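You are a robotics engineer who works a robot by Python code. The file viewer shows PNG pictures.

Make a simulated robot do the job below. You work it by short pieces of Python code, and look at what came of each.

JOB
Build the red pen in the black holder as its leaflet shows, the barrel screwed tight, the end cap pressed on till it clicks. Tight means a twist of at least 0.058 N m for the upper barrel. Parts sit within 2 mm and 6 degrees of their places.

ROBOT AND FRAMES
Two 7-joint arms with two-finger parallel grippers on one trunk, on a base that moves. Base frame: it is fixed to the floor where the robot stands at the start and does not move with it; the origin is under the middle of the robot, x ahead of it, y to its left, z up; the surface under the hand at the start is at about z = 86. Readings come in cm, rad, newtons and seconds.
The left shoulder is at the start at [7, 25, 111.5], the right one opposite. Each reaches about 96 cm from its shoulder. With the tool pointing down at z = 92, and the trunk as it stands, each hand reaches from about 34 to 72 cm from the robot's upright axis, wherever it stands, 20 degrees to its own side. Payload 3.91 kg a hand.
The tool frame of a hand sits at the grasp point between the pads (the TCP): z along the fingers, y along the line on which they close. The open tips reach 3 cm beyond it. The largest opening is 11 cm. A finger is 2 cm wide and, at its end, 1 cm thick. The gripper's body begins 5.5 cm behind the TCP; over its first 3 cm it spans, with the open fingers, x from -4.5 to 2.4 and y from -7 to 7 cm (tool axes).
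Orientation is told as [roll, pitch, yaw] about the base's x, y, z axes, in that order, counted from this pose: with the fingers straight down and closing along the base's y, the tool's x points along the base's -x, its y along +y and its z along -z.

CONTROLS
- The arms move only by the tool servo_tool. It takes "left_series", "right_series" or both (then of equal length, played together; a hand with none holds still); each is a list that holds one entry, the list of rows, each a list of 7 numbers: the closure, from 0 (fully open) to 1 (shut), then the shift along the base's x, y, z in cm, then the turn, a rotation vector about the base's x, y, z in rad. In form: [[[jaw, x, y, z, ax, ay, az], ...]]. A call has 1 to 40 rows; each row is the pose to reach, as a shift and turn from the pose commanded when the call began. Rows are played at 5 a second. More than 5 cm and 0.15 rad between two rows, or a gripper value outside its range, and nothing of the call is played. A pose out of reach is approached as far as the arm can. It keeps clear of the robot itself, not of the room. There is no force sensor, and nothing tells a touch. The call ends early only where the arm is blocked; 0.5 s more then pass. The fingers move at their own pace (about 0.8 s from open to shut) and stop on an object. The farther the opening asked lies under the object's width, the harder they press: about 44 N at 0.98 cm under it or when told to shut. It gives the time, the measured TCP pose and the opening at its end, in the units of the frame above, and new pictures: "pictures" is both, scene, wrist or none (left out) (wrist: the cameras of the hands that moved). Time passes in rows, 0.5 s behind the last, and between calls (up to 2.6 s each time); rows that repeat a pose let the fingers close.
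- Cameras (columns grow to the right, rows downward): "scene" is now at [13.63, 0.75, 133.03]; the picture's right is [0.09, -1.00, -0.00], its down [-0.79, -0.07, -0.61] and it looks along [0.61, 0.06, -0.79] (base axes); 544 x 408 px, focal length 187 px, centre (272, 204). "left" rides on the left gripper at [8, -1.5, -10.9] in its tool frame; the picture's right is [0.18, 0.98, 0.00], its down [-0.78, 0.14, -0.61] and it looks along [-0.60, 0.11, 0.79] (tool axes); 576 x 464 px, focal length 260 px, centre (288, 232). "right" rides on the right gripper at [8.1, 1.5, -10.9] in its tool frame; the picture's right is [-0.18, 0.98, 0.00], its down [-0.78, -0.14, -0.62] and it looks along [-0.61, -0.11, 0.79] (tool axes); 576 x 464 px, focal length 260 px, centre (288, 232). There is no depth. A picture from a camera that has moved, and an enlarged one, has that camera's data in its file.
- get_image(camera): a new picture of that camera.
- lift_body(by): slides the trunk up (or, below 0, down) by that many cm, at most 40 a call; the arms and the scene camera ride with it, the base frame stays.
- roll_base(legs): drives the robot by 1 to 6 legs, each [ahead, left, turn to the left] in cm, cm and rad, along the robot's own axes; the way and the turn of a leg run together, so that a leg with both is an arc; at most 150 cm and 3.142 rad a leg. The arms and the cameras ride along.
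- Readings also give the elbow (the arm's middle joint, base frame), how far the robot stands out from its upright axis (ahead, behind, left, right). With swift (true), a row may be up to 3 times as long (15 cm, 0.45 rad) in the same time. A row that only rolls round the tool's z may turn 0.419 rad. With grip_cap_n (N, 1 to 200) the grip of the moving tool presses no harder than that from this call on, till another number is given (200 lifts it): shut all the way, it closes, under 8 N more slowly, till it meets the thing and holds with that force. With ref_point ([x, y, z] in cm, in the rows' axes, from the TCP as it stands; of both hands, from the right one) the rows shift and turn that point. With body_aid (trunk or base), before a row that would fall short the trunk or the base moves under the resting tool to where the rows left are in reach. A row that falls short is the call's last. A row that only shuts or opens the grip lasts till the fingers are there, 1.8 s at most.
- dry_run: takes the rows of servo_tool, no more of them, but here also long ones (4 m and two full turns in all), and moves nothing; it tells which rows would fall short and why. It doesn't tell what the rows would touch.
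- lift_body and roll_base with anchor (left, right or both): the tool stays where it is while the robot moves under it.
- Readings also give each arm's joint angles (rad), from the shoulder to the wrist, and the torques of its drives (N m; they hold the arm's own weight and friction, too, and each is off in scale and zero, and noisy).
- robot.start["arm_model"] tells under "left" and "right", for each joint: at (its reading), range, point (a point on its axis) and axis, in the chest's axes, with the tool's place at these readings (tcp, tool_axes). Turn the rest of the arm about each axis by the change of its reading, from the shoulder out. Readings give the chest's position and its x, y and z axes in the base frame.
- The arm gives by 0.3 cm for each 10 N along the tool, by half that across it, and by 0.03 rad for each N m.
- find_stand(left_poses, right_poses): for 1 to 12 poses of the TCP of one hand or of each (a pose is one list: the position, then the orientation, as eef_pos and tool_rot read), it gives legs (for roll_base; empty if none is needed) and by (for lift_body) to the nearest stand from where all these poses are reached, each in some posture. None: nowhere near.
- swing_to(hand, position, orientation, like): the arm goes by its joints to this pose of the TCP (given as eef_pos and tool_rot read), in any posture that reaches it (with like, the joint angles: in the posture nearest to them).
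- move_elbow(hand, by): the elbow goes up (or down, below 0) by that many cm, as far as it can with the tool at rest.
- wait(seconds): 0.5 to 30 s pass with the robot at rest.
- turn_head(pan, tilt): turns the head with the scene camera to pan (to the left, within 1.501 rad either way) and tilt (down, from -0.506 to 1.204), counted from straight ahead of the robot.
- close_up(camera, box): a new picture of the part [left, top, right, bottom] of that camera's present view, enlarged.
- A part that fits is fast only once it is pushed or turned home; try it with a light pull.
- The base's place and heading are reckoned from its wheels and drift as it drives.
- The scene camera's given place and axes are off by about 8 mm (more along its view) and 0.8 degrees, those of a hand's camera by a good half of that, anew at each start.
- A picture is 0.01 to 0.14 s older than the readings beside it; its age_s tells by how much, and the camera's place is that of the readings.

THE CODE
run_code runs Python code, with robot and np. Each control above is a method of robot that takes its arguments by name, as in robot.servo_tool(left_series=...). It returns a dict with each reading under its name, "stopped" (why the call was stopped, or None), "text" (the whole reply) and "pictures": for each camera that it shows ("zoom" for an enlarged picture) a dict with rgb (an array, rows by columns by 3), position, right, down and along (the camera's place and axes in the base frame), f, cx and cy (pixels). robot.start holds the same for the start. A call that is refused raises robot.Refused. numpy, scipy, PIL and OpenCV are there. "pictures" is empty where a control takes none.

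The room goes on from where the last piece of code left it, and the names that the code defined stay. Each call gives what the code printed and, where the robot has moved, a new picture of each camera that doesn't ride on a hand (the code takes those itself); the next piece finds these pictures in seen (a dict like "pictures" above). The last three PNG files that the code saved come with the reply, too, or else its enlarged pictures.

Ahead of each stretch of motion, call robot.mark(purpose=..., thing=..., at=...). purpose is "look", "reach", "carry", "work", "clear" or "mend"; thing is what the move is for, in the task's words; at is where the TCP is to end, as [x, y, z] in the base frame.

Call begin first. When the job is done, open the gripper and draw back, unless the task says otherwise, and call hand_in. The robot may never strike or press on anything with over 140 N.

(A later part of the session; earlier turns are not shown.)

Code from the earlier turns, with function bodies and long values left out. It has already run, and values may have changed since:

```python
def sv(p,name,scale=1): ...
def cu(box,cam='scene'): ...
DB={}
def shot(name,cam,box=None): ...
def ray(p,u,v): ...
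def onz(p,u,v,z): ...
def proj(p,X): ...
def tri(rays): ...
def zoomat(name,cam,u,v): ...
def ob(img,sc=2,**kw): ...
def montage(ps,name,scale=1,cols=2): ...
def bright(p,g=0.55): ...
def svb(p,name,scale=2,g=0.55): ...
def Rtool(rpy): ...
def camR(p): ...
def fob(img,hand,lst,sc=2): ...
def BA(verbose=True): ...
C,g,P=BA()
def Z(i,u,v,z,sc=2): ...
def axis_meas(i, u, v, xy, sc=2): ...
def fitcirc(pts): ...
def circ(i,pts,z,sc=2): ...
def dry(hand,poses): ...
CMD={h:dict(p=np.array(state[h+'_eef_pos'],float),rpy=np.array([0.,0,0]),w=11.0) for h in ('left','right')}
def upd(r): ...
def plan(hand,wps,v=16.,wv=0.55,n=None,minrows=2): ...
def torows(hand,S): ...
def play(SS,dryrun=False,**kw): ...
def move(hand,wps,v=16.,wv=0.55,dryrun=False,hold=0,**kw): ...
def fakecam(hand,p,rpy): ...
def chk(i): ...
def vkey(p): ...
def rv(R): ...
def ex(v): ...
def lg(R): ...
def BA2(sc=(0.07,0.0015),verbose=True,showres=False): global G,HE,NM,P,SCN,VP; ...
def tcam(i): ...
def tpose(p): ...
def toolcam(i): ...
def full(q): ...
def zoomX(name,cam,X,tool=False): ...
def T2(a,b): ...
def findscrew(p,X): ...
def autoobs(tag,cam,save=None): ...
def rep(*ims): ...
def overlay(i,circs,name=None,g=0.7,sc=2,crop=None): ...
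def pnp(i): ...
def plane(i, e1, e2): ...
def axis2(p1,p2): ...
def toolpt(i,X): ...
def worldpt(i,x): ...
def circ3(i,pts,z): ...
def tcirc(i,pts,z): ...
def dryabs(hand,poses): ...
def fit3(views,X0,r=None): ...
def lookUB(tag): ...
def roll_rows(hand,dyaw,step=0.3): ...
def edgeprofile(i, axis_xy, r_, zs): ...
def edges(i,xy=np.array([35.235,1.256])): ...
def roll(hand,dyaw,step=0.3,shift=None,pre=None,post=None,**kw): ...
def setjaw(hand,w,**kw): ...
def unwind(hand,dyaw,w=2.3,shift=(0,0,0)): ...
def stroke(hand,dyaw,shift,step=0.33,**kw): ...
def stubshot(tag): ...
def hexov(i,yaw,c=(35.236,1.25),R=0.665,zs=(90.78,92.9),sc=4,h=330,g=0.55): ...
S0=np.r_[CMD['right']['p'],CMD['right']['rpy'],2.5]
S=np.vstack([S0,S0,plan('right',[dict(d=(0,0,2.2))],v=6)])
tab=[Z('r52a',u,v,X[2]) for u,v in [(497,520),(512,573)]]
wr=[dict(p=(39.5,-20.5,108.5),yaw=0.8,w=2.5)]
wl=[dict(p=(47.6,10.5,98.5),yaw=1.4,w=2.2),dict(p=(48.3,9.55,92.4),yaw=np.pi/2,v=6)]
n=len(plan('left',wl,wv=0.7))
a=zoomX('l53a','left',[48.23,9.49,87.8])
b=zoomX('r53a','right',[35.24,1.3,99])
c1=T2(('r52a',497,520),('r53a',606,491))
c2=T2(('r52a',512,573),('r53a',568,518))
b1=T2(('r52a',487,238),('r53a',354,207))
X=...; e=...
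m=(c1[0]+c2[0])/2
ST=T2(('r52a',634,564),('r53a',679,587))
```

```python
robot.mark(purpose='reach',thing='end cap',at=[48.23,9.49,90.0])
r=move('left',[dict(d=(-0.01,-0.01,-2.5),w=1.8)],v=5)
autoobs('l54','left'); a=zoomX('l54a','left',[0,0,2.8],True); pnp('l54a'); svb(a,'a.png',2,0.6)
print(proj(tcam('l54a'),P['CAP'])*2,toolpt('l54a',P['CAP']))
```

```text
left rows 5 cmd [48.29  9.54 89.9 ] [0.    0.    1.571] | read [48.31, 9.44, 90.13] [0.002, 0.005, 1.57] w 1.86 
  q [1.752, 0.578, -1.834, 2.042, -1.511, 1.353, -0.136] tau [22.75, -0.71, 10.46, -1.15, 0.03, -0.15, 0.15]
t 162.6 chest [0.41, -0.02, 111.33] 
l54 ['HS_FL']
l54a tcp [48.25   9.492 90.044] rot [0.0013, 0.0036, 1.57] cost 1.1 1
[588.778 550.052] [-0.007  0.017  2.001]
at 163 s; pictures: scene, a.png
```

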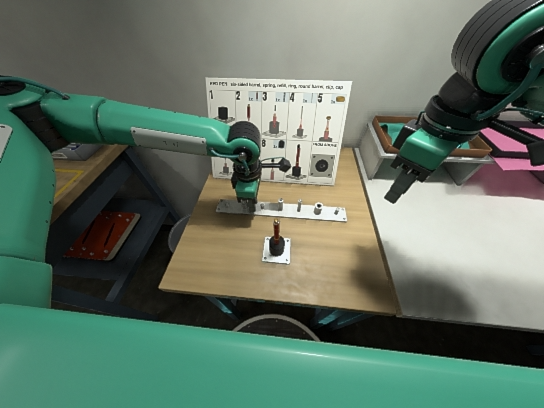

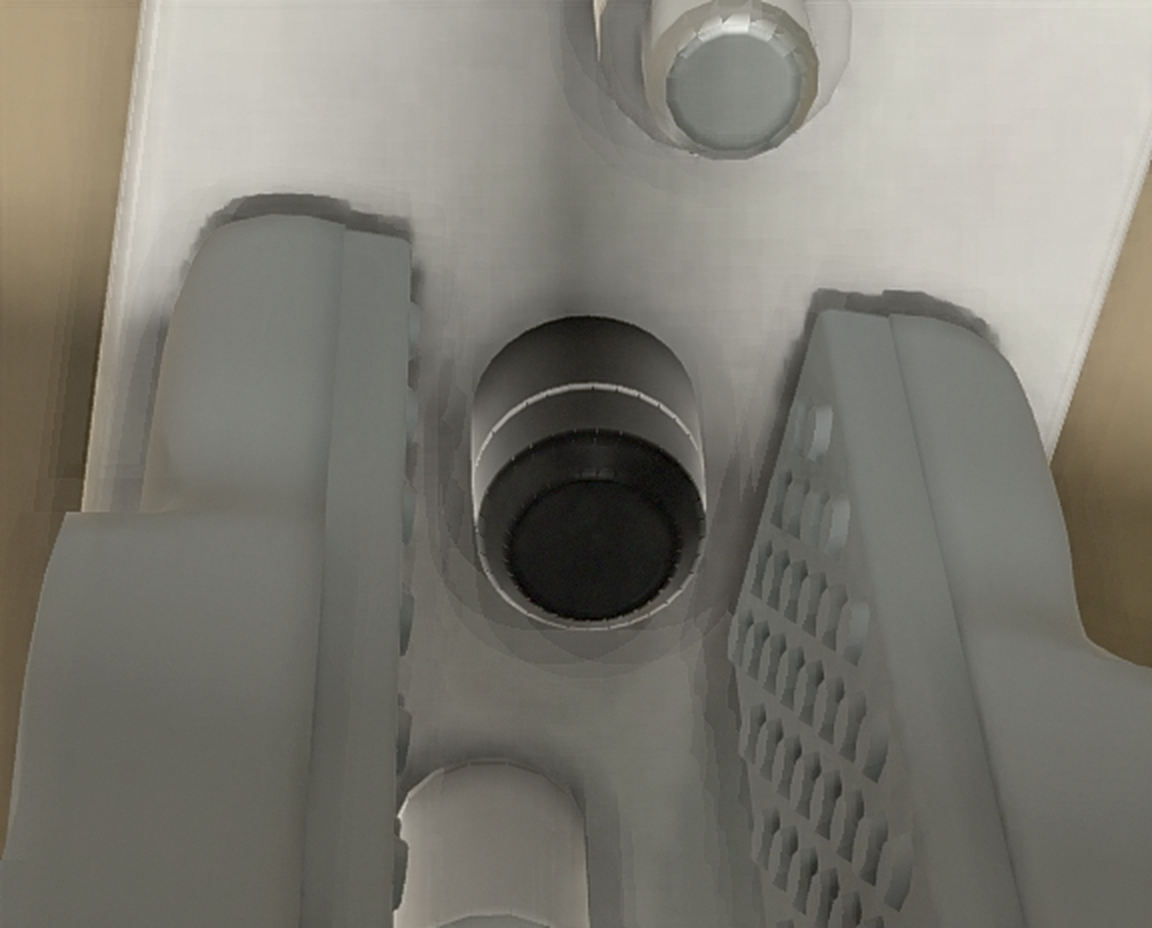

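```python
r=setjaw('left',0.0,grip_cap_n=30)
a=zoomX('l55a','left',[0,0,2.8],True); svb(a,'a.png',1,0.6)
if 0.85<r['left_gripper_width']<1.25:
    robot.mark(purpose='carry',thing='end cap',at=[35.32,1.54,104.1])
    c=CMD['left']['p']
    r=move('left',[dict(p=(c[0],c[1],93.5),v=9),dict(p=(43,6.5,103)),dict(p=(36.2,2.1,106.3)),dict(p=(35.38,1.61,105.3),v=6),dict(p=(35.38,1.61,104.05),v=3)])
    autoobs('l56','left'); autoobs('r56','right')
    b=zoomX('l56a','left',[0,0,3.5],True); c=zoomX('r56a','right',[35.3,1.5,100]); pnp('l56a'); pnp('r56a'); svb(b,'b.png',2,0.6); svb(c,'c.png',2,0.6)
```

```text
left rows 1 cmd [48.29  9.54 89.9 ] [0.    0.    1.571] | read [48.36, 9.46, 90.16] [0.001, 0.003, 1.57] w 1.04 
  q [1.752, 0.578, -1.834, 2.04, -1.511, 1.354, -0.134] tau [23.23, -0.95, 10.4, -0.92, 0.16, -0.22, 0.04]
t 163.9 chest [0.41, -0.01, 111.33] 
left rows 14 cmd [ 35.38   1.61 104.05] [0.    0.    1.571] | read [35.5, 1.56, 104.01] [0.001, 0.005, 1.572] w 1.04 
  q [2.014, 0.38, -1.611, 2.208, -1.168, 1.429, 0.218] tau [19.45, 0.83, 9.09, -3.91, 0.04, -0.18, 0.1]
t 167.0 chest [0.37, -0.04, 111.35] 
l56 ['HS_FL', 'HS_FR', 'HS_NL', 'HS_NR', 'RS_FL', 'RS_NL']
r56 ['HS_FL', 'HS_FR', 'HS_NL', 'HS_NR', 'RS_NR']
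l56a tcp [ 35.537   1.569 104.054] rot [0.0013, 0.0029, 1.5704] cost 1.9 6
r56a tcp [ 39.465 -20.433 108.515] rot [0.0045, -0.0004, 0.7974] cost 0.6 5
at 167 s; pictures: scene, a.png, b.png, c.png
```

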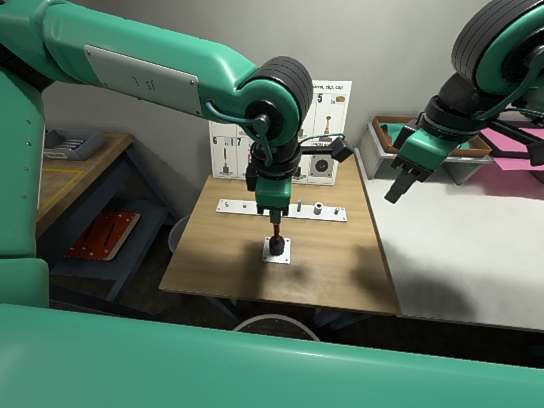

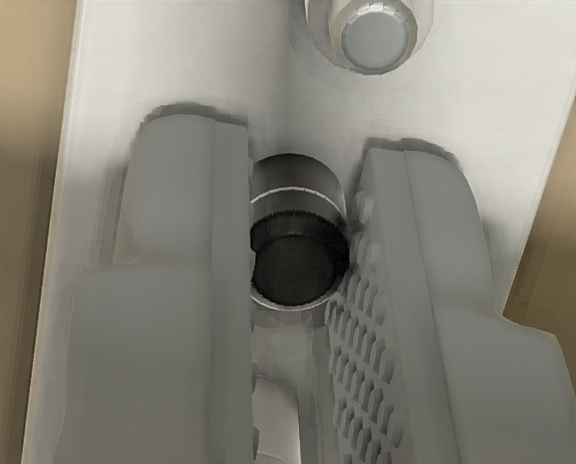

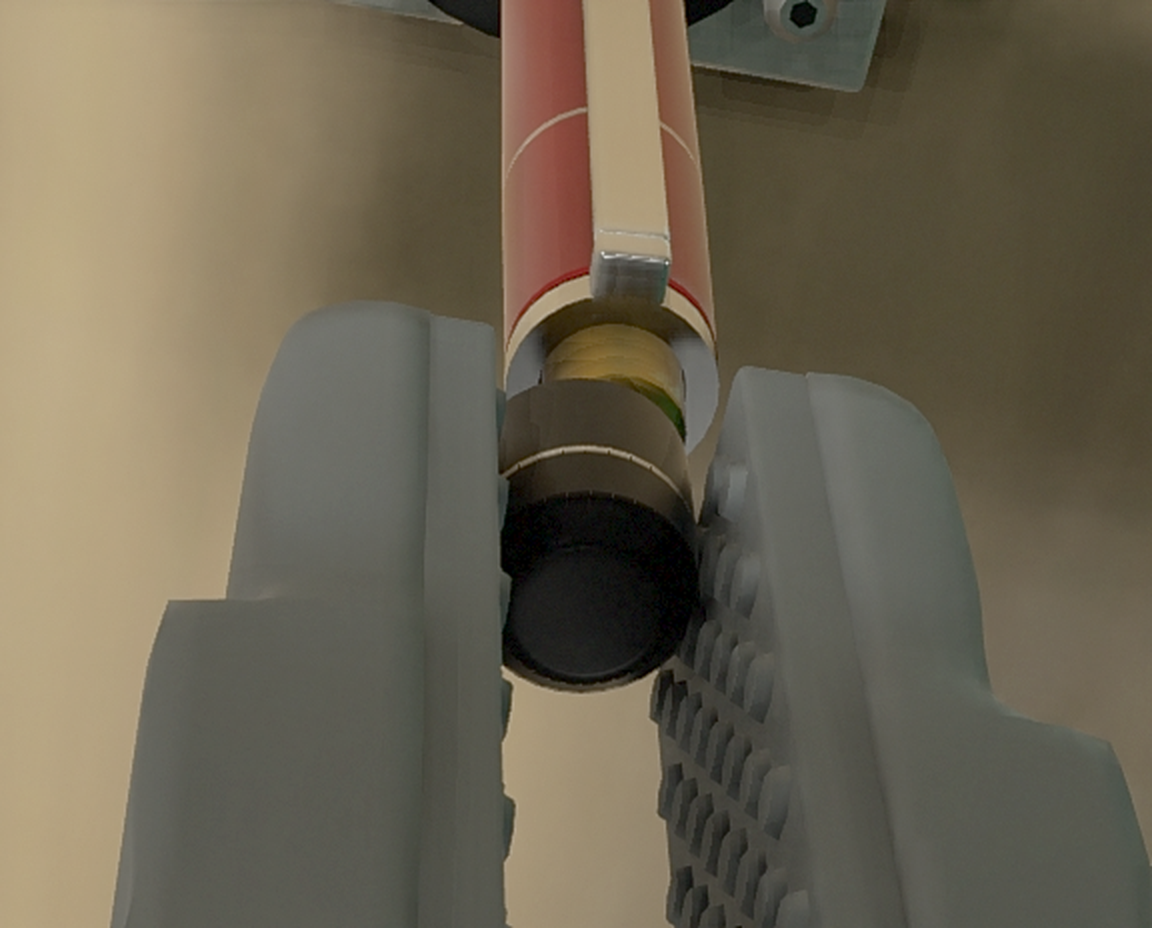

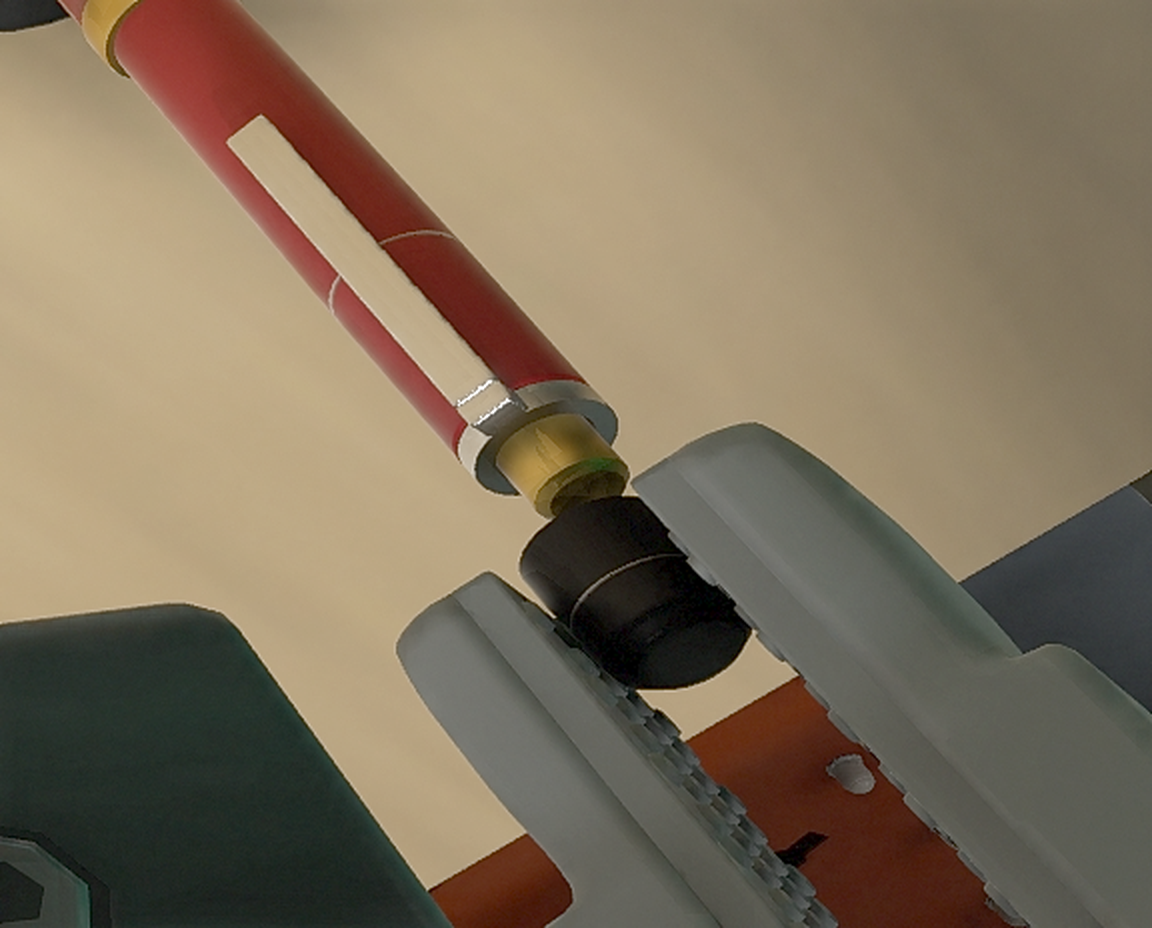

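```python
Xc,e=fit3([('l56a',[(507,402),(540,385),(580,378),(630,388),(665,410),(683,435)]),('r56a',[(519,567),(530,540),(560,513),(600,499),(635,497)])],[35.5,1.55,100.8],0.57); print('cap bottom',Xc,e,toolpt('l56a',Xc))
Xk,e=fit3([('l56a',[(507,385),(525,340),(565,310),(690,325),(718,385),(700,440)]),('r56a',[(474,468),(485,487),(510,494),(560,400),(600,403),(618,425)])],[35.3,1.55,99.66],0.573); print('clip top',Xk,e)
print('cap top',T2(('l56a',594,612),('r56a',688,652)), 'line',fit3([('l56a',[(505,474),(545,454),(590,448),(640,461),(685,500)]),('r56a',[(572,618),(590,588),(630,565),(675,555)])],[35.5,1.55,101.4],0.572))
print('stub',Z('r56a',586,491,100.27), ST)
```

```text
cap bottom [ 35.535   1.544 100.695] 0.016974181403599187 [ 0.015 -0.003  3.359]
clip top [35.311  1.586 99.643] 0.014988221202603902
cap top (array([ 35.512,   1.55 , 101.967]), 0.023) line (array([ 35.537,   1.565, 101.392]), np.float64(0.014853057335283526))
stub [ 35.3     1.491 100.27 ] (array([ 35.321,   1.541, 100.27 ]), 0.008)
at 167 s; pictures: none, as the robot has not moved
```

```python
capB=toolpt('l56a',[35.535,1.555,100.72])
robot.mark(purpose='carry',thing='end cap',at=[35.32,1.56,103.8])
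r=move('left',[dict(d=(-0.20,0.0,-0.25),v=0.8)])
def lookcap(tag):
    autoobs('l'+tag,'left'); autoobs('r'+tag,'right')
    b=zoomX('l%sa'%tag,'left',[0,0,3.5],True); c=zoomX('r%sa'%tag,'right',[35.3,1.5,100]); pnp('l%sa'%tag); pnp('r%sa'%tag)
    X=worldpt('l%sa'%tag,capB); print('cap bottom if no slip',X)
    montage([overlay('l%sa'%tag,[(X,0.57)],sc=3,crop=(X,350),g=0.55),overlay('r%sa'%tag,[(X,0.57)],sc=4,crop=(X,350),g=0.55)],'a.png')
lookcap('57')
```

```text
left rows 5 cmd [ 35.18   1.61 103.8 ] [0.    0.    1.571] | read [35.09, 1.5, 103.93] [0.002, 0.003, 1.572] w 1.04 
  q [2.012, 0.377, -1.611, 2.215, -1.168, 1.428, 0.23] tau [19.26, 0.37, 9.23, -3.8, 0.14, -0.13, 0.06]
t 169.0 chest [0.38, -0.06, 111.35] 
l57 ['HS_FL', 'HS_FR', 'HS_NL', 'HS_NR', 'RS_FL', 'RS_NL']
r57 ['HS_FL', 'HS_FR', 'HS_NL', 'HS_NR', 'RS_NR']
l57a tcp [ 35.103   1.516 103.897] rot [0.0012, 0.0019, 1.5701] cost 1.0 6
r57a tcp [ 39.476 -20.443 108.504] rot [0.0045, -0.0005, 0.7973] cost 0.6 5
cap bottom if no slip [ 35.102   1.505 100.563]
at 169 s; pictures: scene, a.png
```

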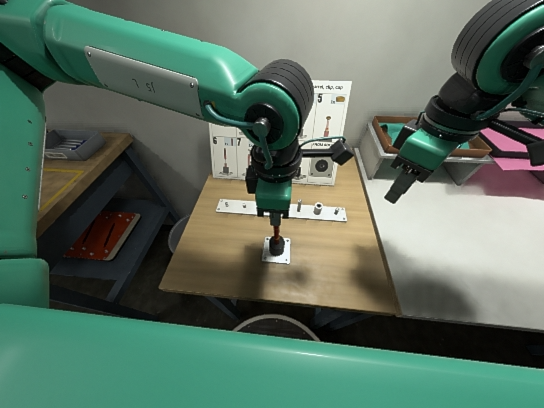

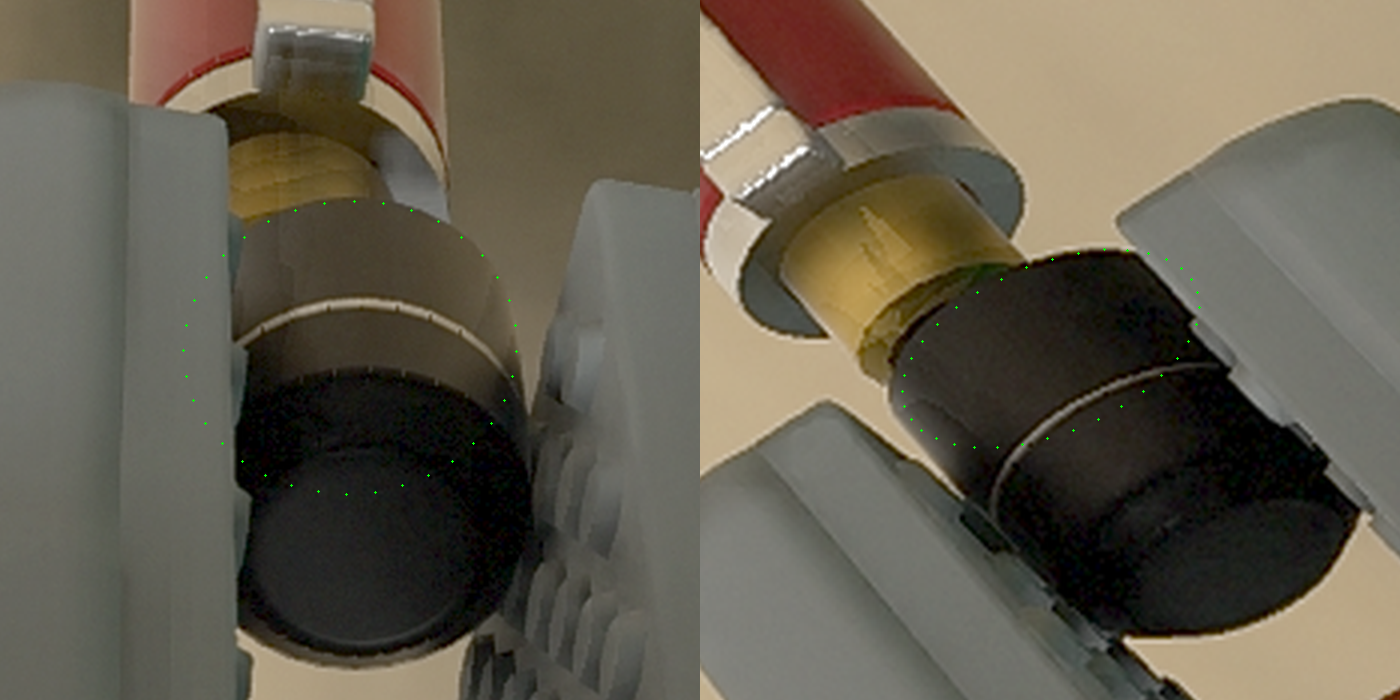

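```python
r=move('left',[dict(d=(0.16,0.04,-0.12),v=0.5)])
lookcap('58')
```

```text
left rows 5 cmd [ 35.34   1.65 103.68] [0.    0.    1.571] | read [35.37, 1.53, 103.67] [0.002, -0.005, 1.571] w 1.04 
  q [2.011, 0.374, -1.613, 2.21, -1.169, 1.431, 0.227] tau [19.05, 0.15, 9.73, -4.23, 0.16, -0.09, 0.07]
t 170.7 chest [0.37, -0.06, 111.35] 
l58 ['HS_FL', 'HS_FR', 'HS_NL', 'HS_NR', 'RS_FL', 'RS_NL']
r58 ['HS_FL', 'HS_FR', 'HS_NL', 'HS_NR', 'RS_NR']
l58a tcp [ 35.292   1.469 103.775] rot [0.002, -0.005, 1.5703] cost 1.6 6
r58a tcp [ 39.466 -20.441 108.51 ] rot [0.0045, -0.0004, 0.7974] cost 0.7 5
cap bottom if no slip [ 35.288   1.481 100.441]
at 171 s; pictures: scene, a.png
```

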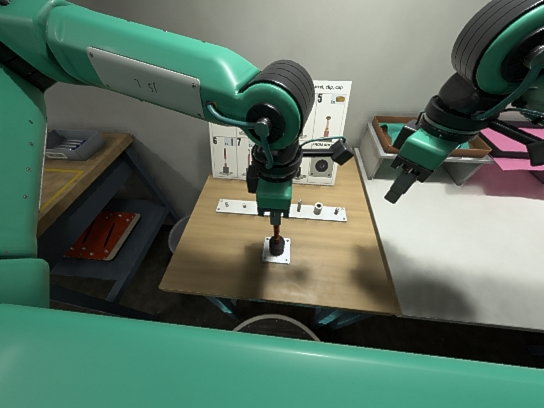

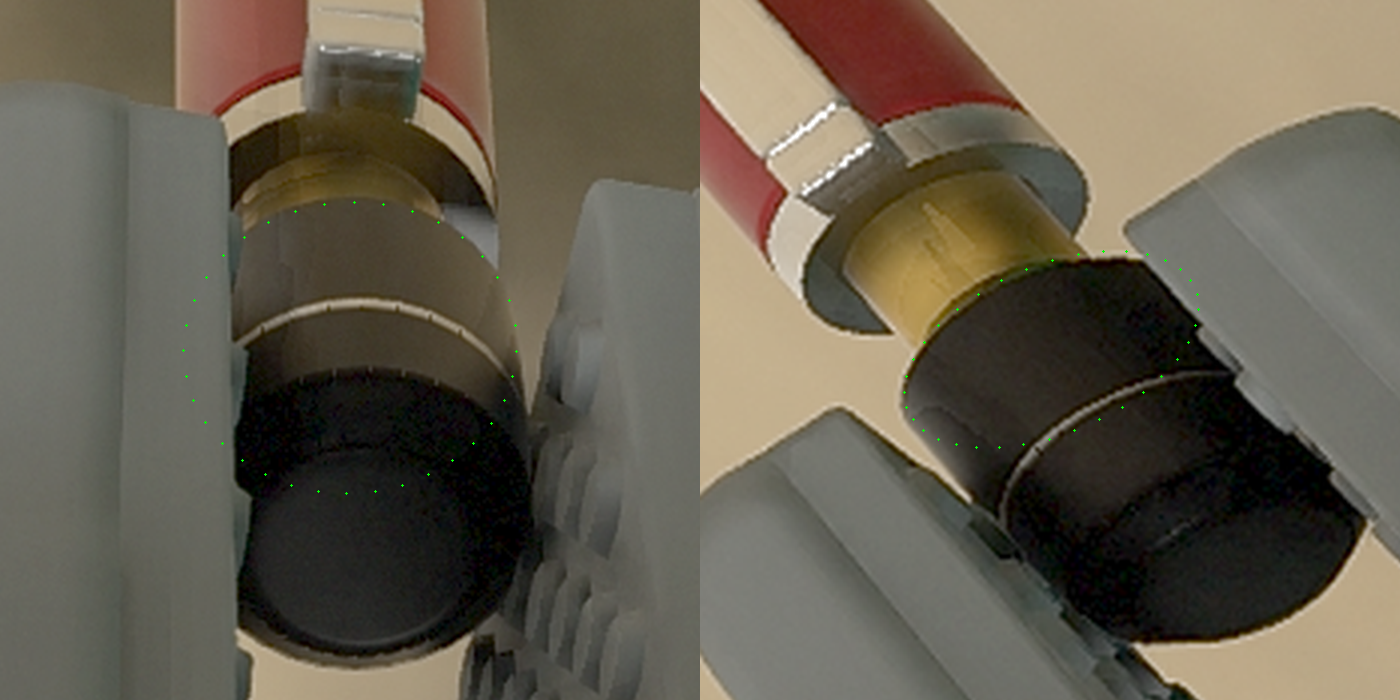

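```python
robot.mark(purpose='carry',thing='end cap',at=[35.31,1.52,103.2])
r=move('left',[dict(d=(0.01,0.02,-0.55),v=0.7)])
lookcap('59')
```

```text
left rows 6 cmd [ 35.35   1.67 103.13] [0.    0.    1.571] | read [35.32, 1.57, 103.27] [-0.001, 0.001, 1.571] w 1.04 
  q [2.0, 0.377, -1.621, 2.217, -1.187, 1.421, 0.23] tau [19.24, 0.33, 9.64, -4.14, 0.17, -0.05, 0.06]
t 172.4 chest [0.37, -0.06, 111.35] 
l59 ['HS_FL', 'HS_FR', 'HS_NL', 'HS_NR', 'RS_FL', 'RS_NL']
r59 ['HS_FL', 'HS_FR', 'HS_NL', 'HS_NR', 'RS_NR']
l59a tcp [ 35.367   1.559 103.208] rot [-0.0001, 0.0019, 1.5702] cost 3.1 6
r59a tcp [ 39.46  -20.448 108.51 ] rot [0.0045, -0.0005, 0.7973] cost 0.5 5
cap bottom if no slip [35.37   1.549 99.874]
at 172 s; pictures: scene, a.png
```

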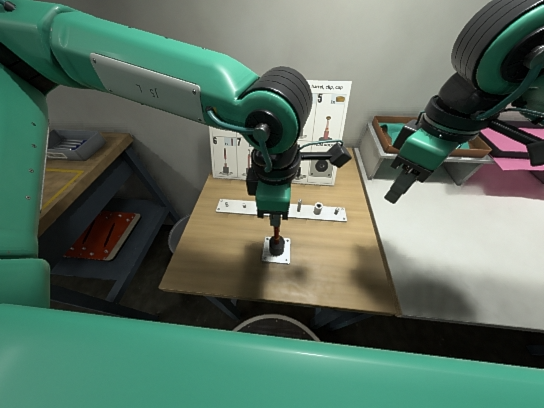

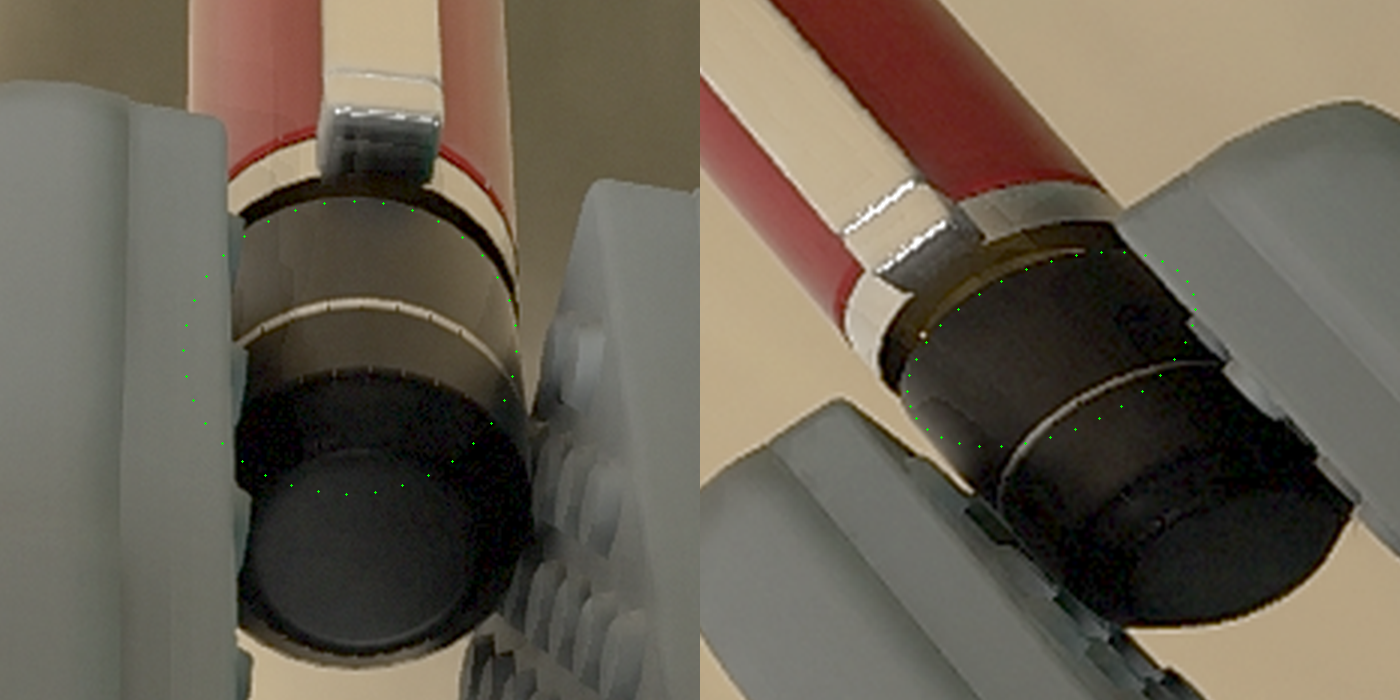

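```python
robot.mark(purpose='work',thing='end cap',at=[35.24,1.26,102.95])
r=move('left',[dict(d=(-0.10,-0.29,-0.08),v=0.8),dict(d=(0,0,-0.72),v=1.0)])
lookcap('60')
```

```text
left rows 8 cmd [ 35.25   1.38 102.33] [0.    0.    1.571] | read [35.24, 1.17, 103.11] [-0.002, 0.001, 1.571] w 1.04 
  q [1.997, 0.367, -1.623, 2.213, -1.194, 1.417, 0.236] tau [14.87, -0.29, 4.43, -2.61, -0.04, -0.29, 0.07]
t 174.2 chest [0.26, -0.15, 111.32] 
l60 ['HS_FL', 'HS_FR', 'HS_NL', 'HS_NR', 'RS_FL', 'RS_NL']
r60 ['HS_FL', 'HS_FR', 'HS_NL', 'HS_NR', 'RS_NR']
l60a tcp [ 35.276   1.208 103.025] rot [-0.001, 0.0018, 1.5702] cost 2.2 6
r60a tcp [ 39.425 -20.435 108.505] rot [0.0043, -0.0006, 0.7974] cost 0.5 5
cap bottom if no slip [35.282  1.198 99.692]
at 174 s; pictures: scene, a.png
```

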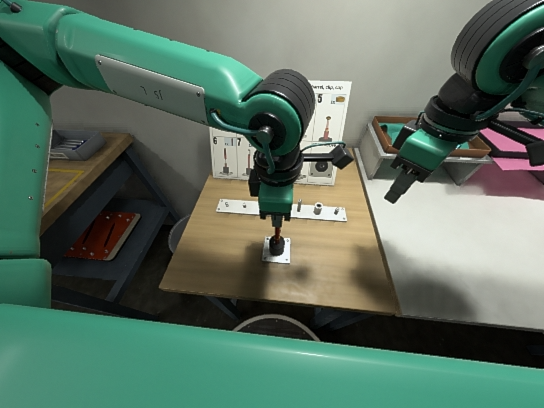

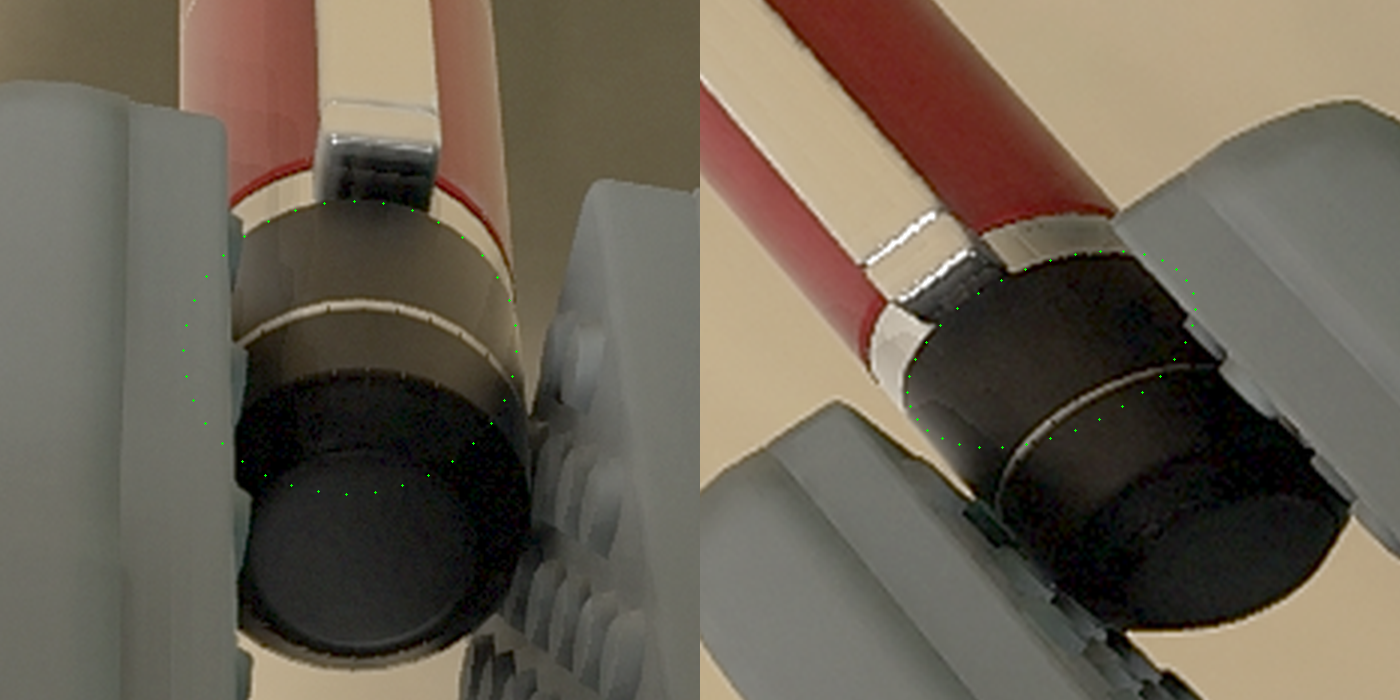

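```python
r=move('left',[dict(d=(-0.02,0.03,-0.45))],v=1.0,grip_cap_n=44)
lookcap('61')
montage([overlay(i,[],sc=6,crop=([35.26,1.0,99.6],330),g=0.5) for i in ('r60a','r61a')],'b.png')
```

```text
left rows 5 cmd [ 35.23   1.41 101.88] [0.    0.    1.571] | read [35.29, 1.34, 102.99] [-0.006, 0.002, 1.57] w 1.03 
  q [1.995, 0.37, -1.621, 2.218, -1.199, 1.415, 0.241] tau [11.13, -1.44, -0.5, 0.47, 0.11, -0.23, 0.1]
t 175.3 chest [0.21, -0.16, 111.33] 
l61 ['HS_FL', 'HS_FR', 'HS_NL', 'HS_NR', 'RS_FL', 'RS_NL']
r61 ['HS_FL', 'HS_FR', 'HS_NL', 'HS_NR', 'RS_NR']
l61a tcp [ 35.177   1.235 102.992] rot [-0.0053, 0.005, 1.5704] cost 2.7 6
r61a tcp [ 39.386 -20.452 108.513] rot [0.0041, -0.0012, 0.7969] cost 0.6 5
cap bottom if no slip [35.197  1.214 99.658]
at 175 s; pictures: scene, a.png, b.png
```

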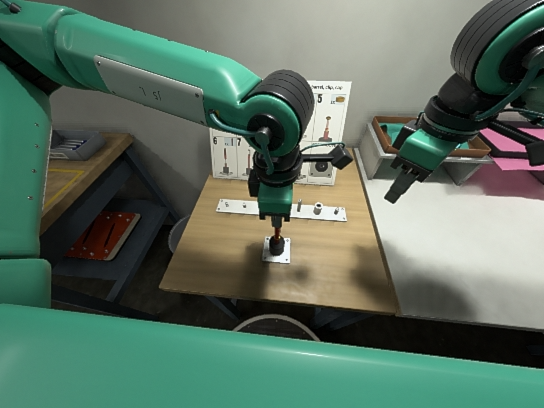

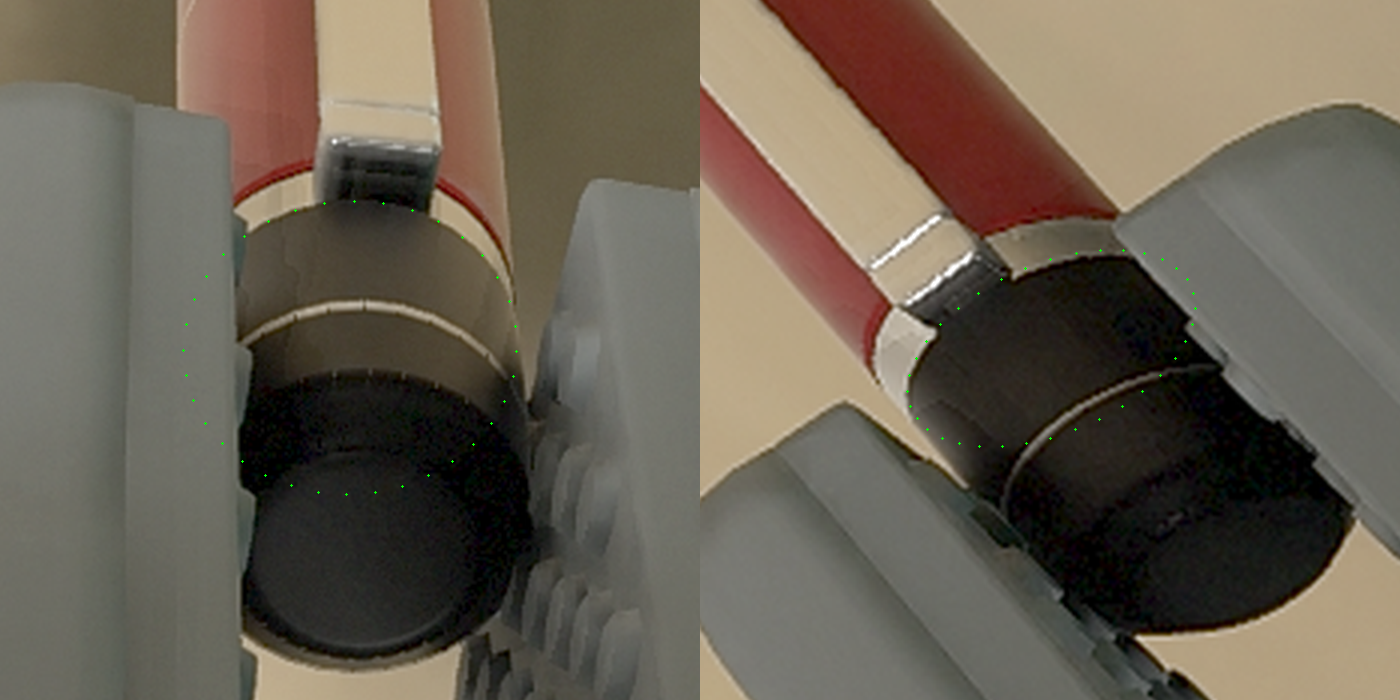

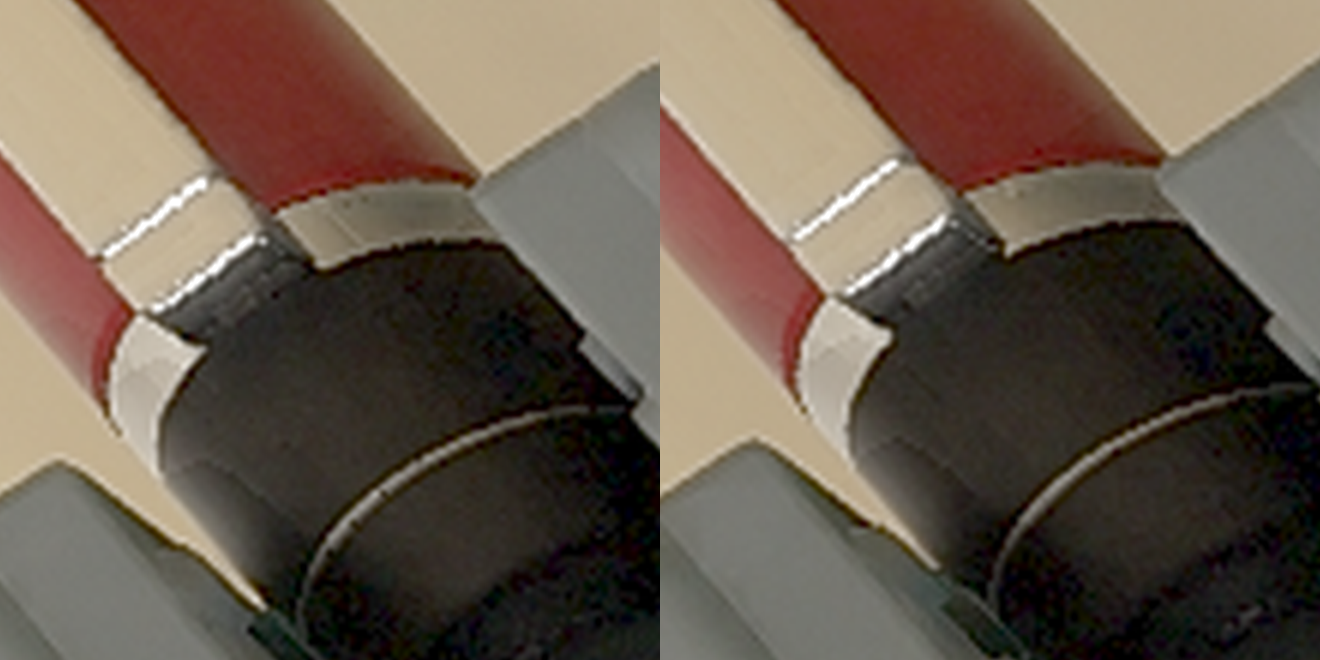

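```python
robot.mark(purpose='work',thing='end cap',at=[35.24,1.25,103.45])
r=move('left',[dict(d=(0.03,-0.03,1.55))],v=2.0)
lookcap('62')
zoomX('r62h','right',[35.24,1.25,92.5]); zoomX('l62h','left',[35.24,1.25,92.5]); print(edges('r62h'))
montage([hexov('r62h',0),hexov('l62h',0)],'b.png')
```

```text
left rows 6 cmd [ 35.26   1.38 103.43] [0.    0.    1.571] | read [35.23, 1.3, 103.53] [0.0, 0.001, 1.571] w 1.03 
  q [2.002, 0.368, -1.611, 2.213, -1.182, 1.428, 0.236] tau [19.71, 0.84, 9.52, -4.23, 0.18, -0.08, 0.13]
t 176.7 chest [0.41, -0.16, 111.22] 
l62 ['HS_FL', 'HS_FR', 'HS_NL', 'HS_NR', 'RS_FL', 'RS_NL']
r62 ['HS_FL', 'HS_FR', 'HS_NL', 'HS_NR', 'RS_NR']
l62a tcp [ 35.223   1.233 103.501] rot [0.0001, 0.0014, 1.5704] cost 3.7 6
r62a tcp [ 39.451 -20.429 108.542] rot [0.004, -0.0008, 0.7971] cost 1.6 5
cap bottom if no slip [ 35.225   1.224 100.168]
(np.float64(93.11), np.float64(93.93), np.float64(0.82))
at 177 s; pictures: scene, a.png, b.png
```

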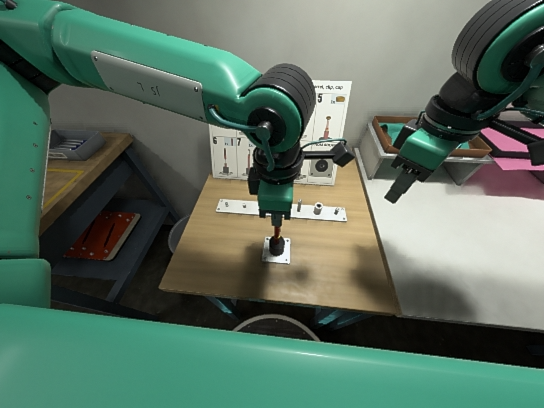

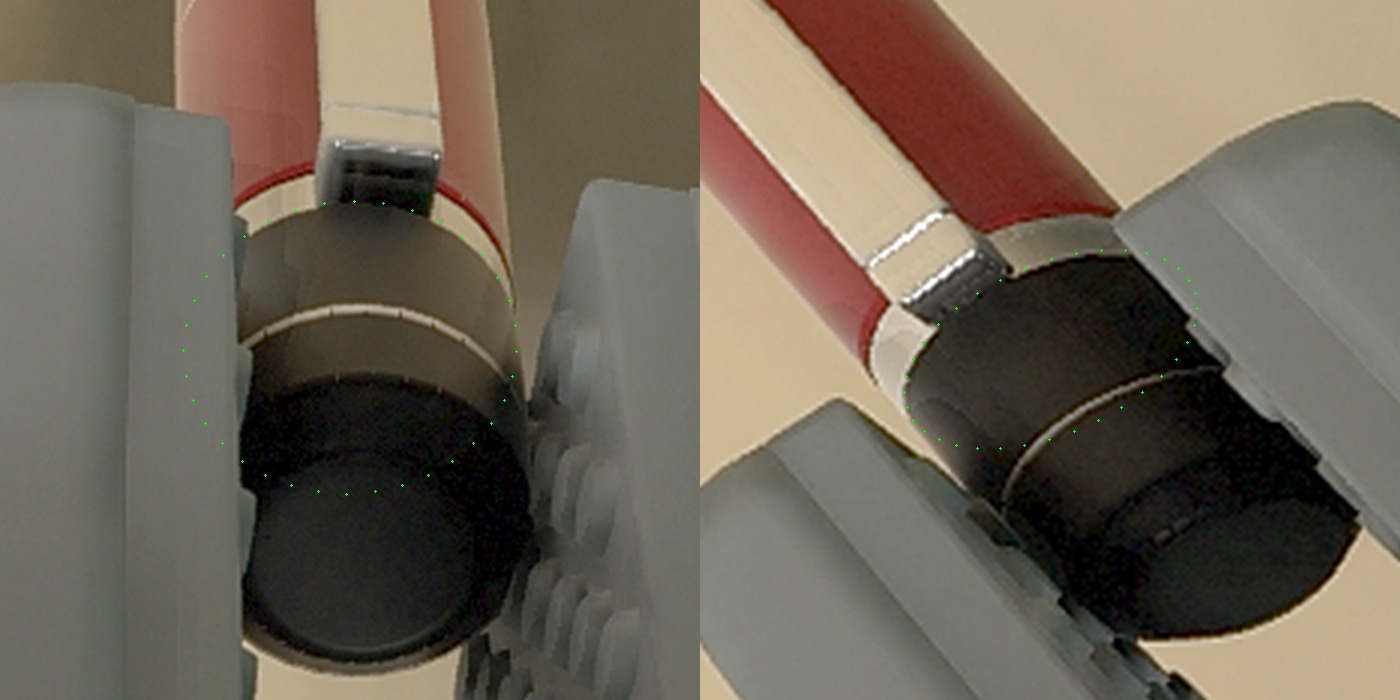

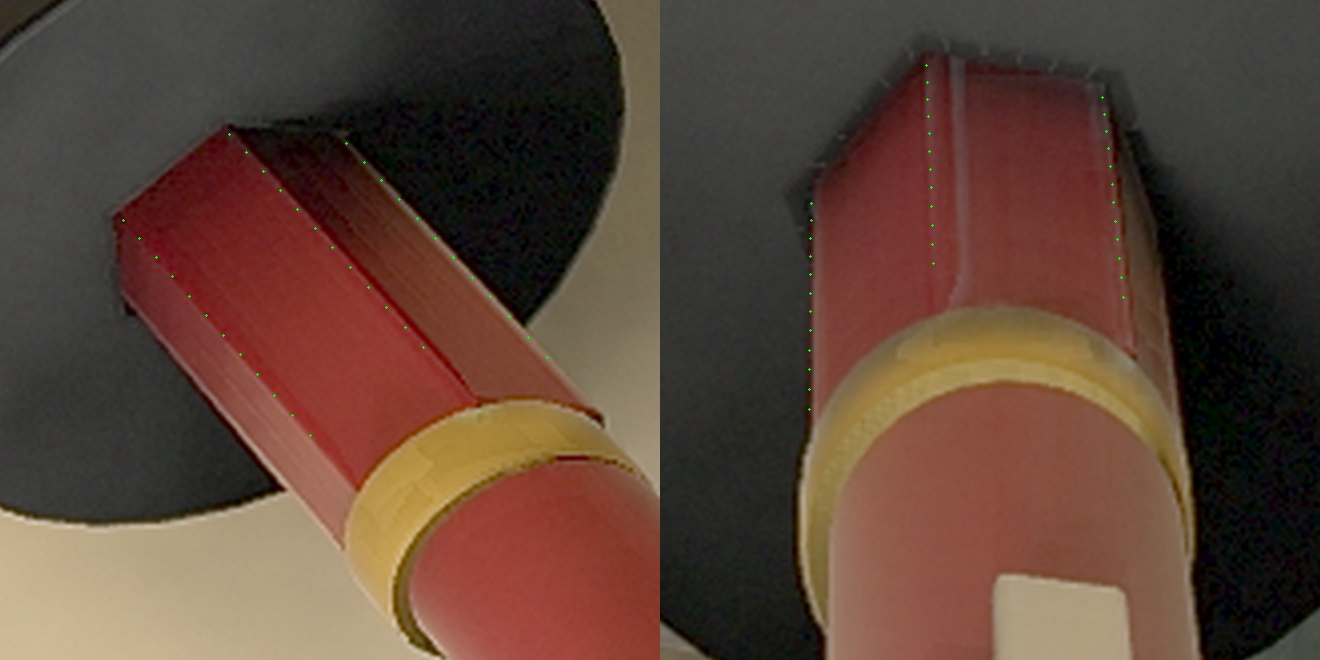

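```python
robot.mark(purpose='carry',thing='red pen',at=[35.24,1.25,102.98])
r=move('left',[dict(d=(0.01,0.01,-0.55))],v=0.8)
lookcap('63')
robot.mark(purpose='clear',thing='red pen',at=[35.24,1.25,107])
base=np.r_[CMD['left']['p'],CMD['left']['rpy']]
CMD['left']['w']=2.5
S=np.vstack([np.r_[base,1.0],np.r_[base,1.5],np.r_[base,2.5],plan('left',[dict(d=(0,0,4.0),w=3.5)],v=8)])
r=play({'left':S})
autoobs('l64','left'); autoobs('r64','right')
b=zoomX('l64a','left',[35.24,1.25,98.5]); c=zoomX('r64a','right',[35.24,1.25,98]); pnp('l64a'); pnp('r64a'); svb(b,'b.png',2,0.6); svb(c,'c.png',2,0.6)
```

```text
left rows 6 cmd [ 35.27   1.39 102.88] [0.    0.    1.571] | read [35.07, 1.35, 102.97] [-0.002, 0.001, 1.571] w 1.03 
  q [2.0, 0.367, -1.63, 2.22, -1.196, 1.408, 0.241] tau [19.48, 1.15, 8.63, -3.86, 0.23, -0.09, 0.04]
t 178.2 chest [0.39, -0.06, 111.57] 
l63 ['HS_FL', 'HS_FR', 'HS_NL', 'HS_NR', 'RS_FL', 'RS_NL']
r63 ['HS_FL', 'HS_FR', 'HS_NL', 'HS_NR', 'RS_NR']
l63a tcp [ 35.126   1.23  102.978] rot [-0.0016, 0.0016, 1.5698] cost 3.7 6
r63a tcp [ 39.433 -20.435 108.507] rot [0.0042, -0.0008, 0.797] cost 1.8 5
cap bottom if no slip [35.134  1.22  99.644]
left rows 8 cmd [ 35.27   1.39 106.88] [0.    0.    1.571] | read [35.21, 1.53, 107.02] [0.002, 0.0, 1.571] w 3.44 
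  q [2.046, 0.38, -1.564, 2.18, -1.105, 1.471, 0.208] tau [19.39, 0.6, 9.21, -4.82, 0.12, -0.07, 0.06]
t 180.6 chest [0.4, -0.05, 111.55] 
l64 ['HS_FL', 'HS_FR', 'HS_NL', 'HS_NR', 'RS_FL', 'RS_NL']
r64 ['HS_FL', 'HS_FR', 'HS_NL', 'HS_NR', 'RS_NR']
l64a tcp [ 35.234   1.393 107.002] rot [0.002, 0.0006, 1.5715] cost 5.3 6
r64a tcp [ 39.456 -20.436 108.501] rot [0.0042, -0.0007, 0.7969] cost 1.5 5
at 181 s; pictures: scene, a.png, b.png, c.png
```

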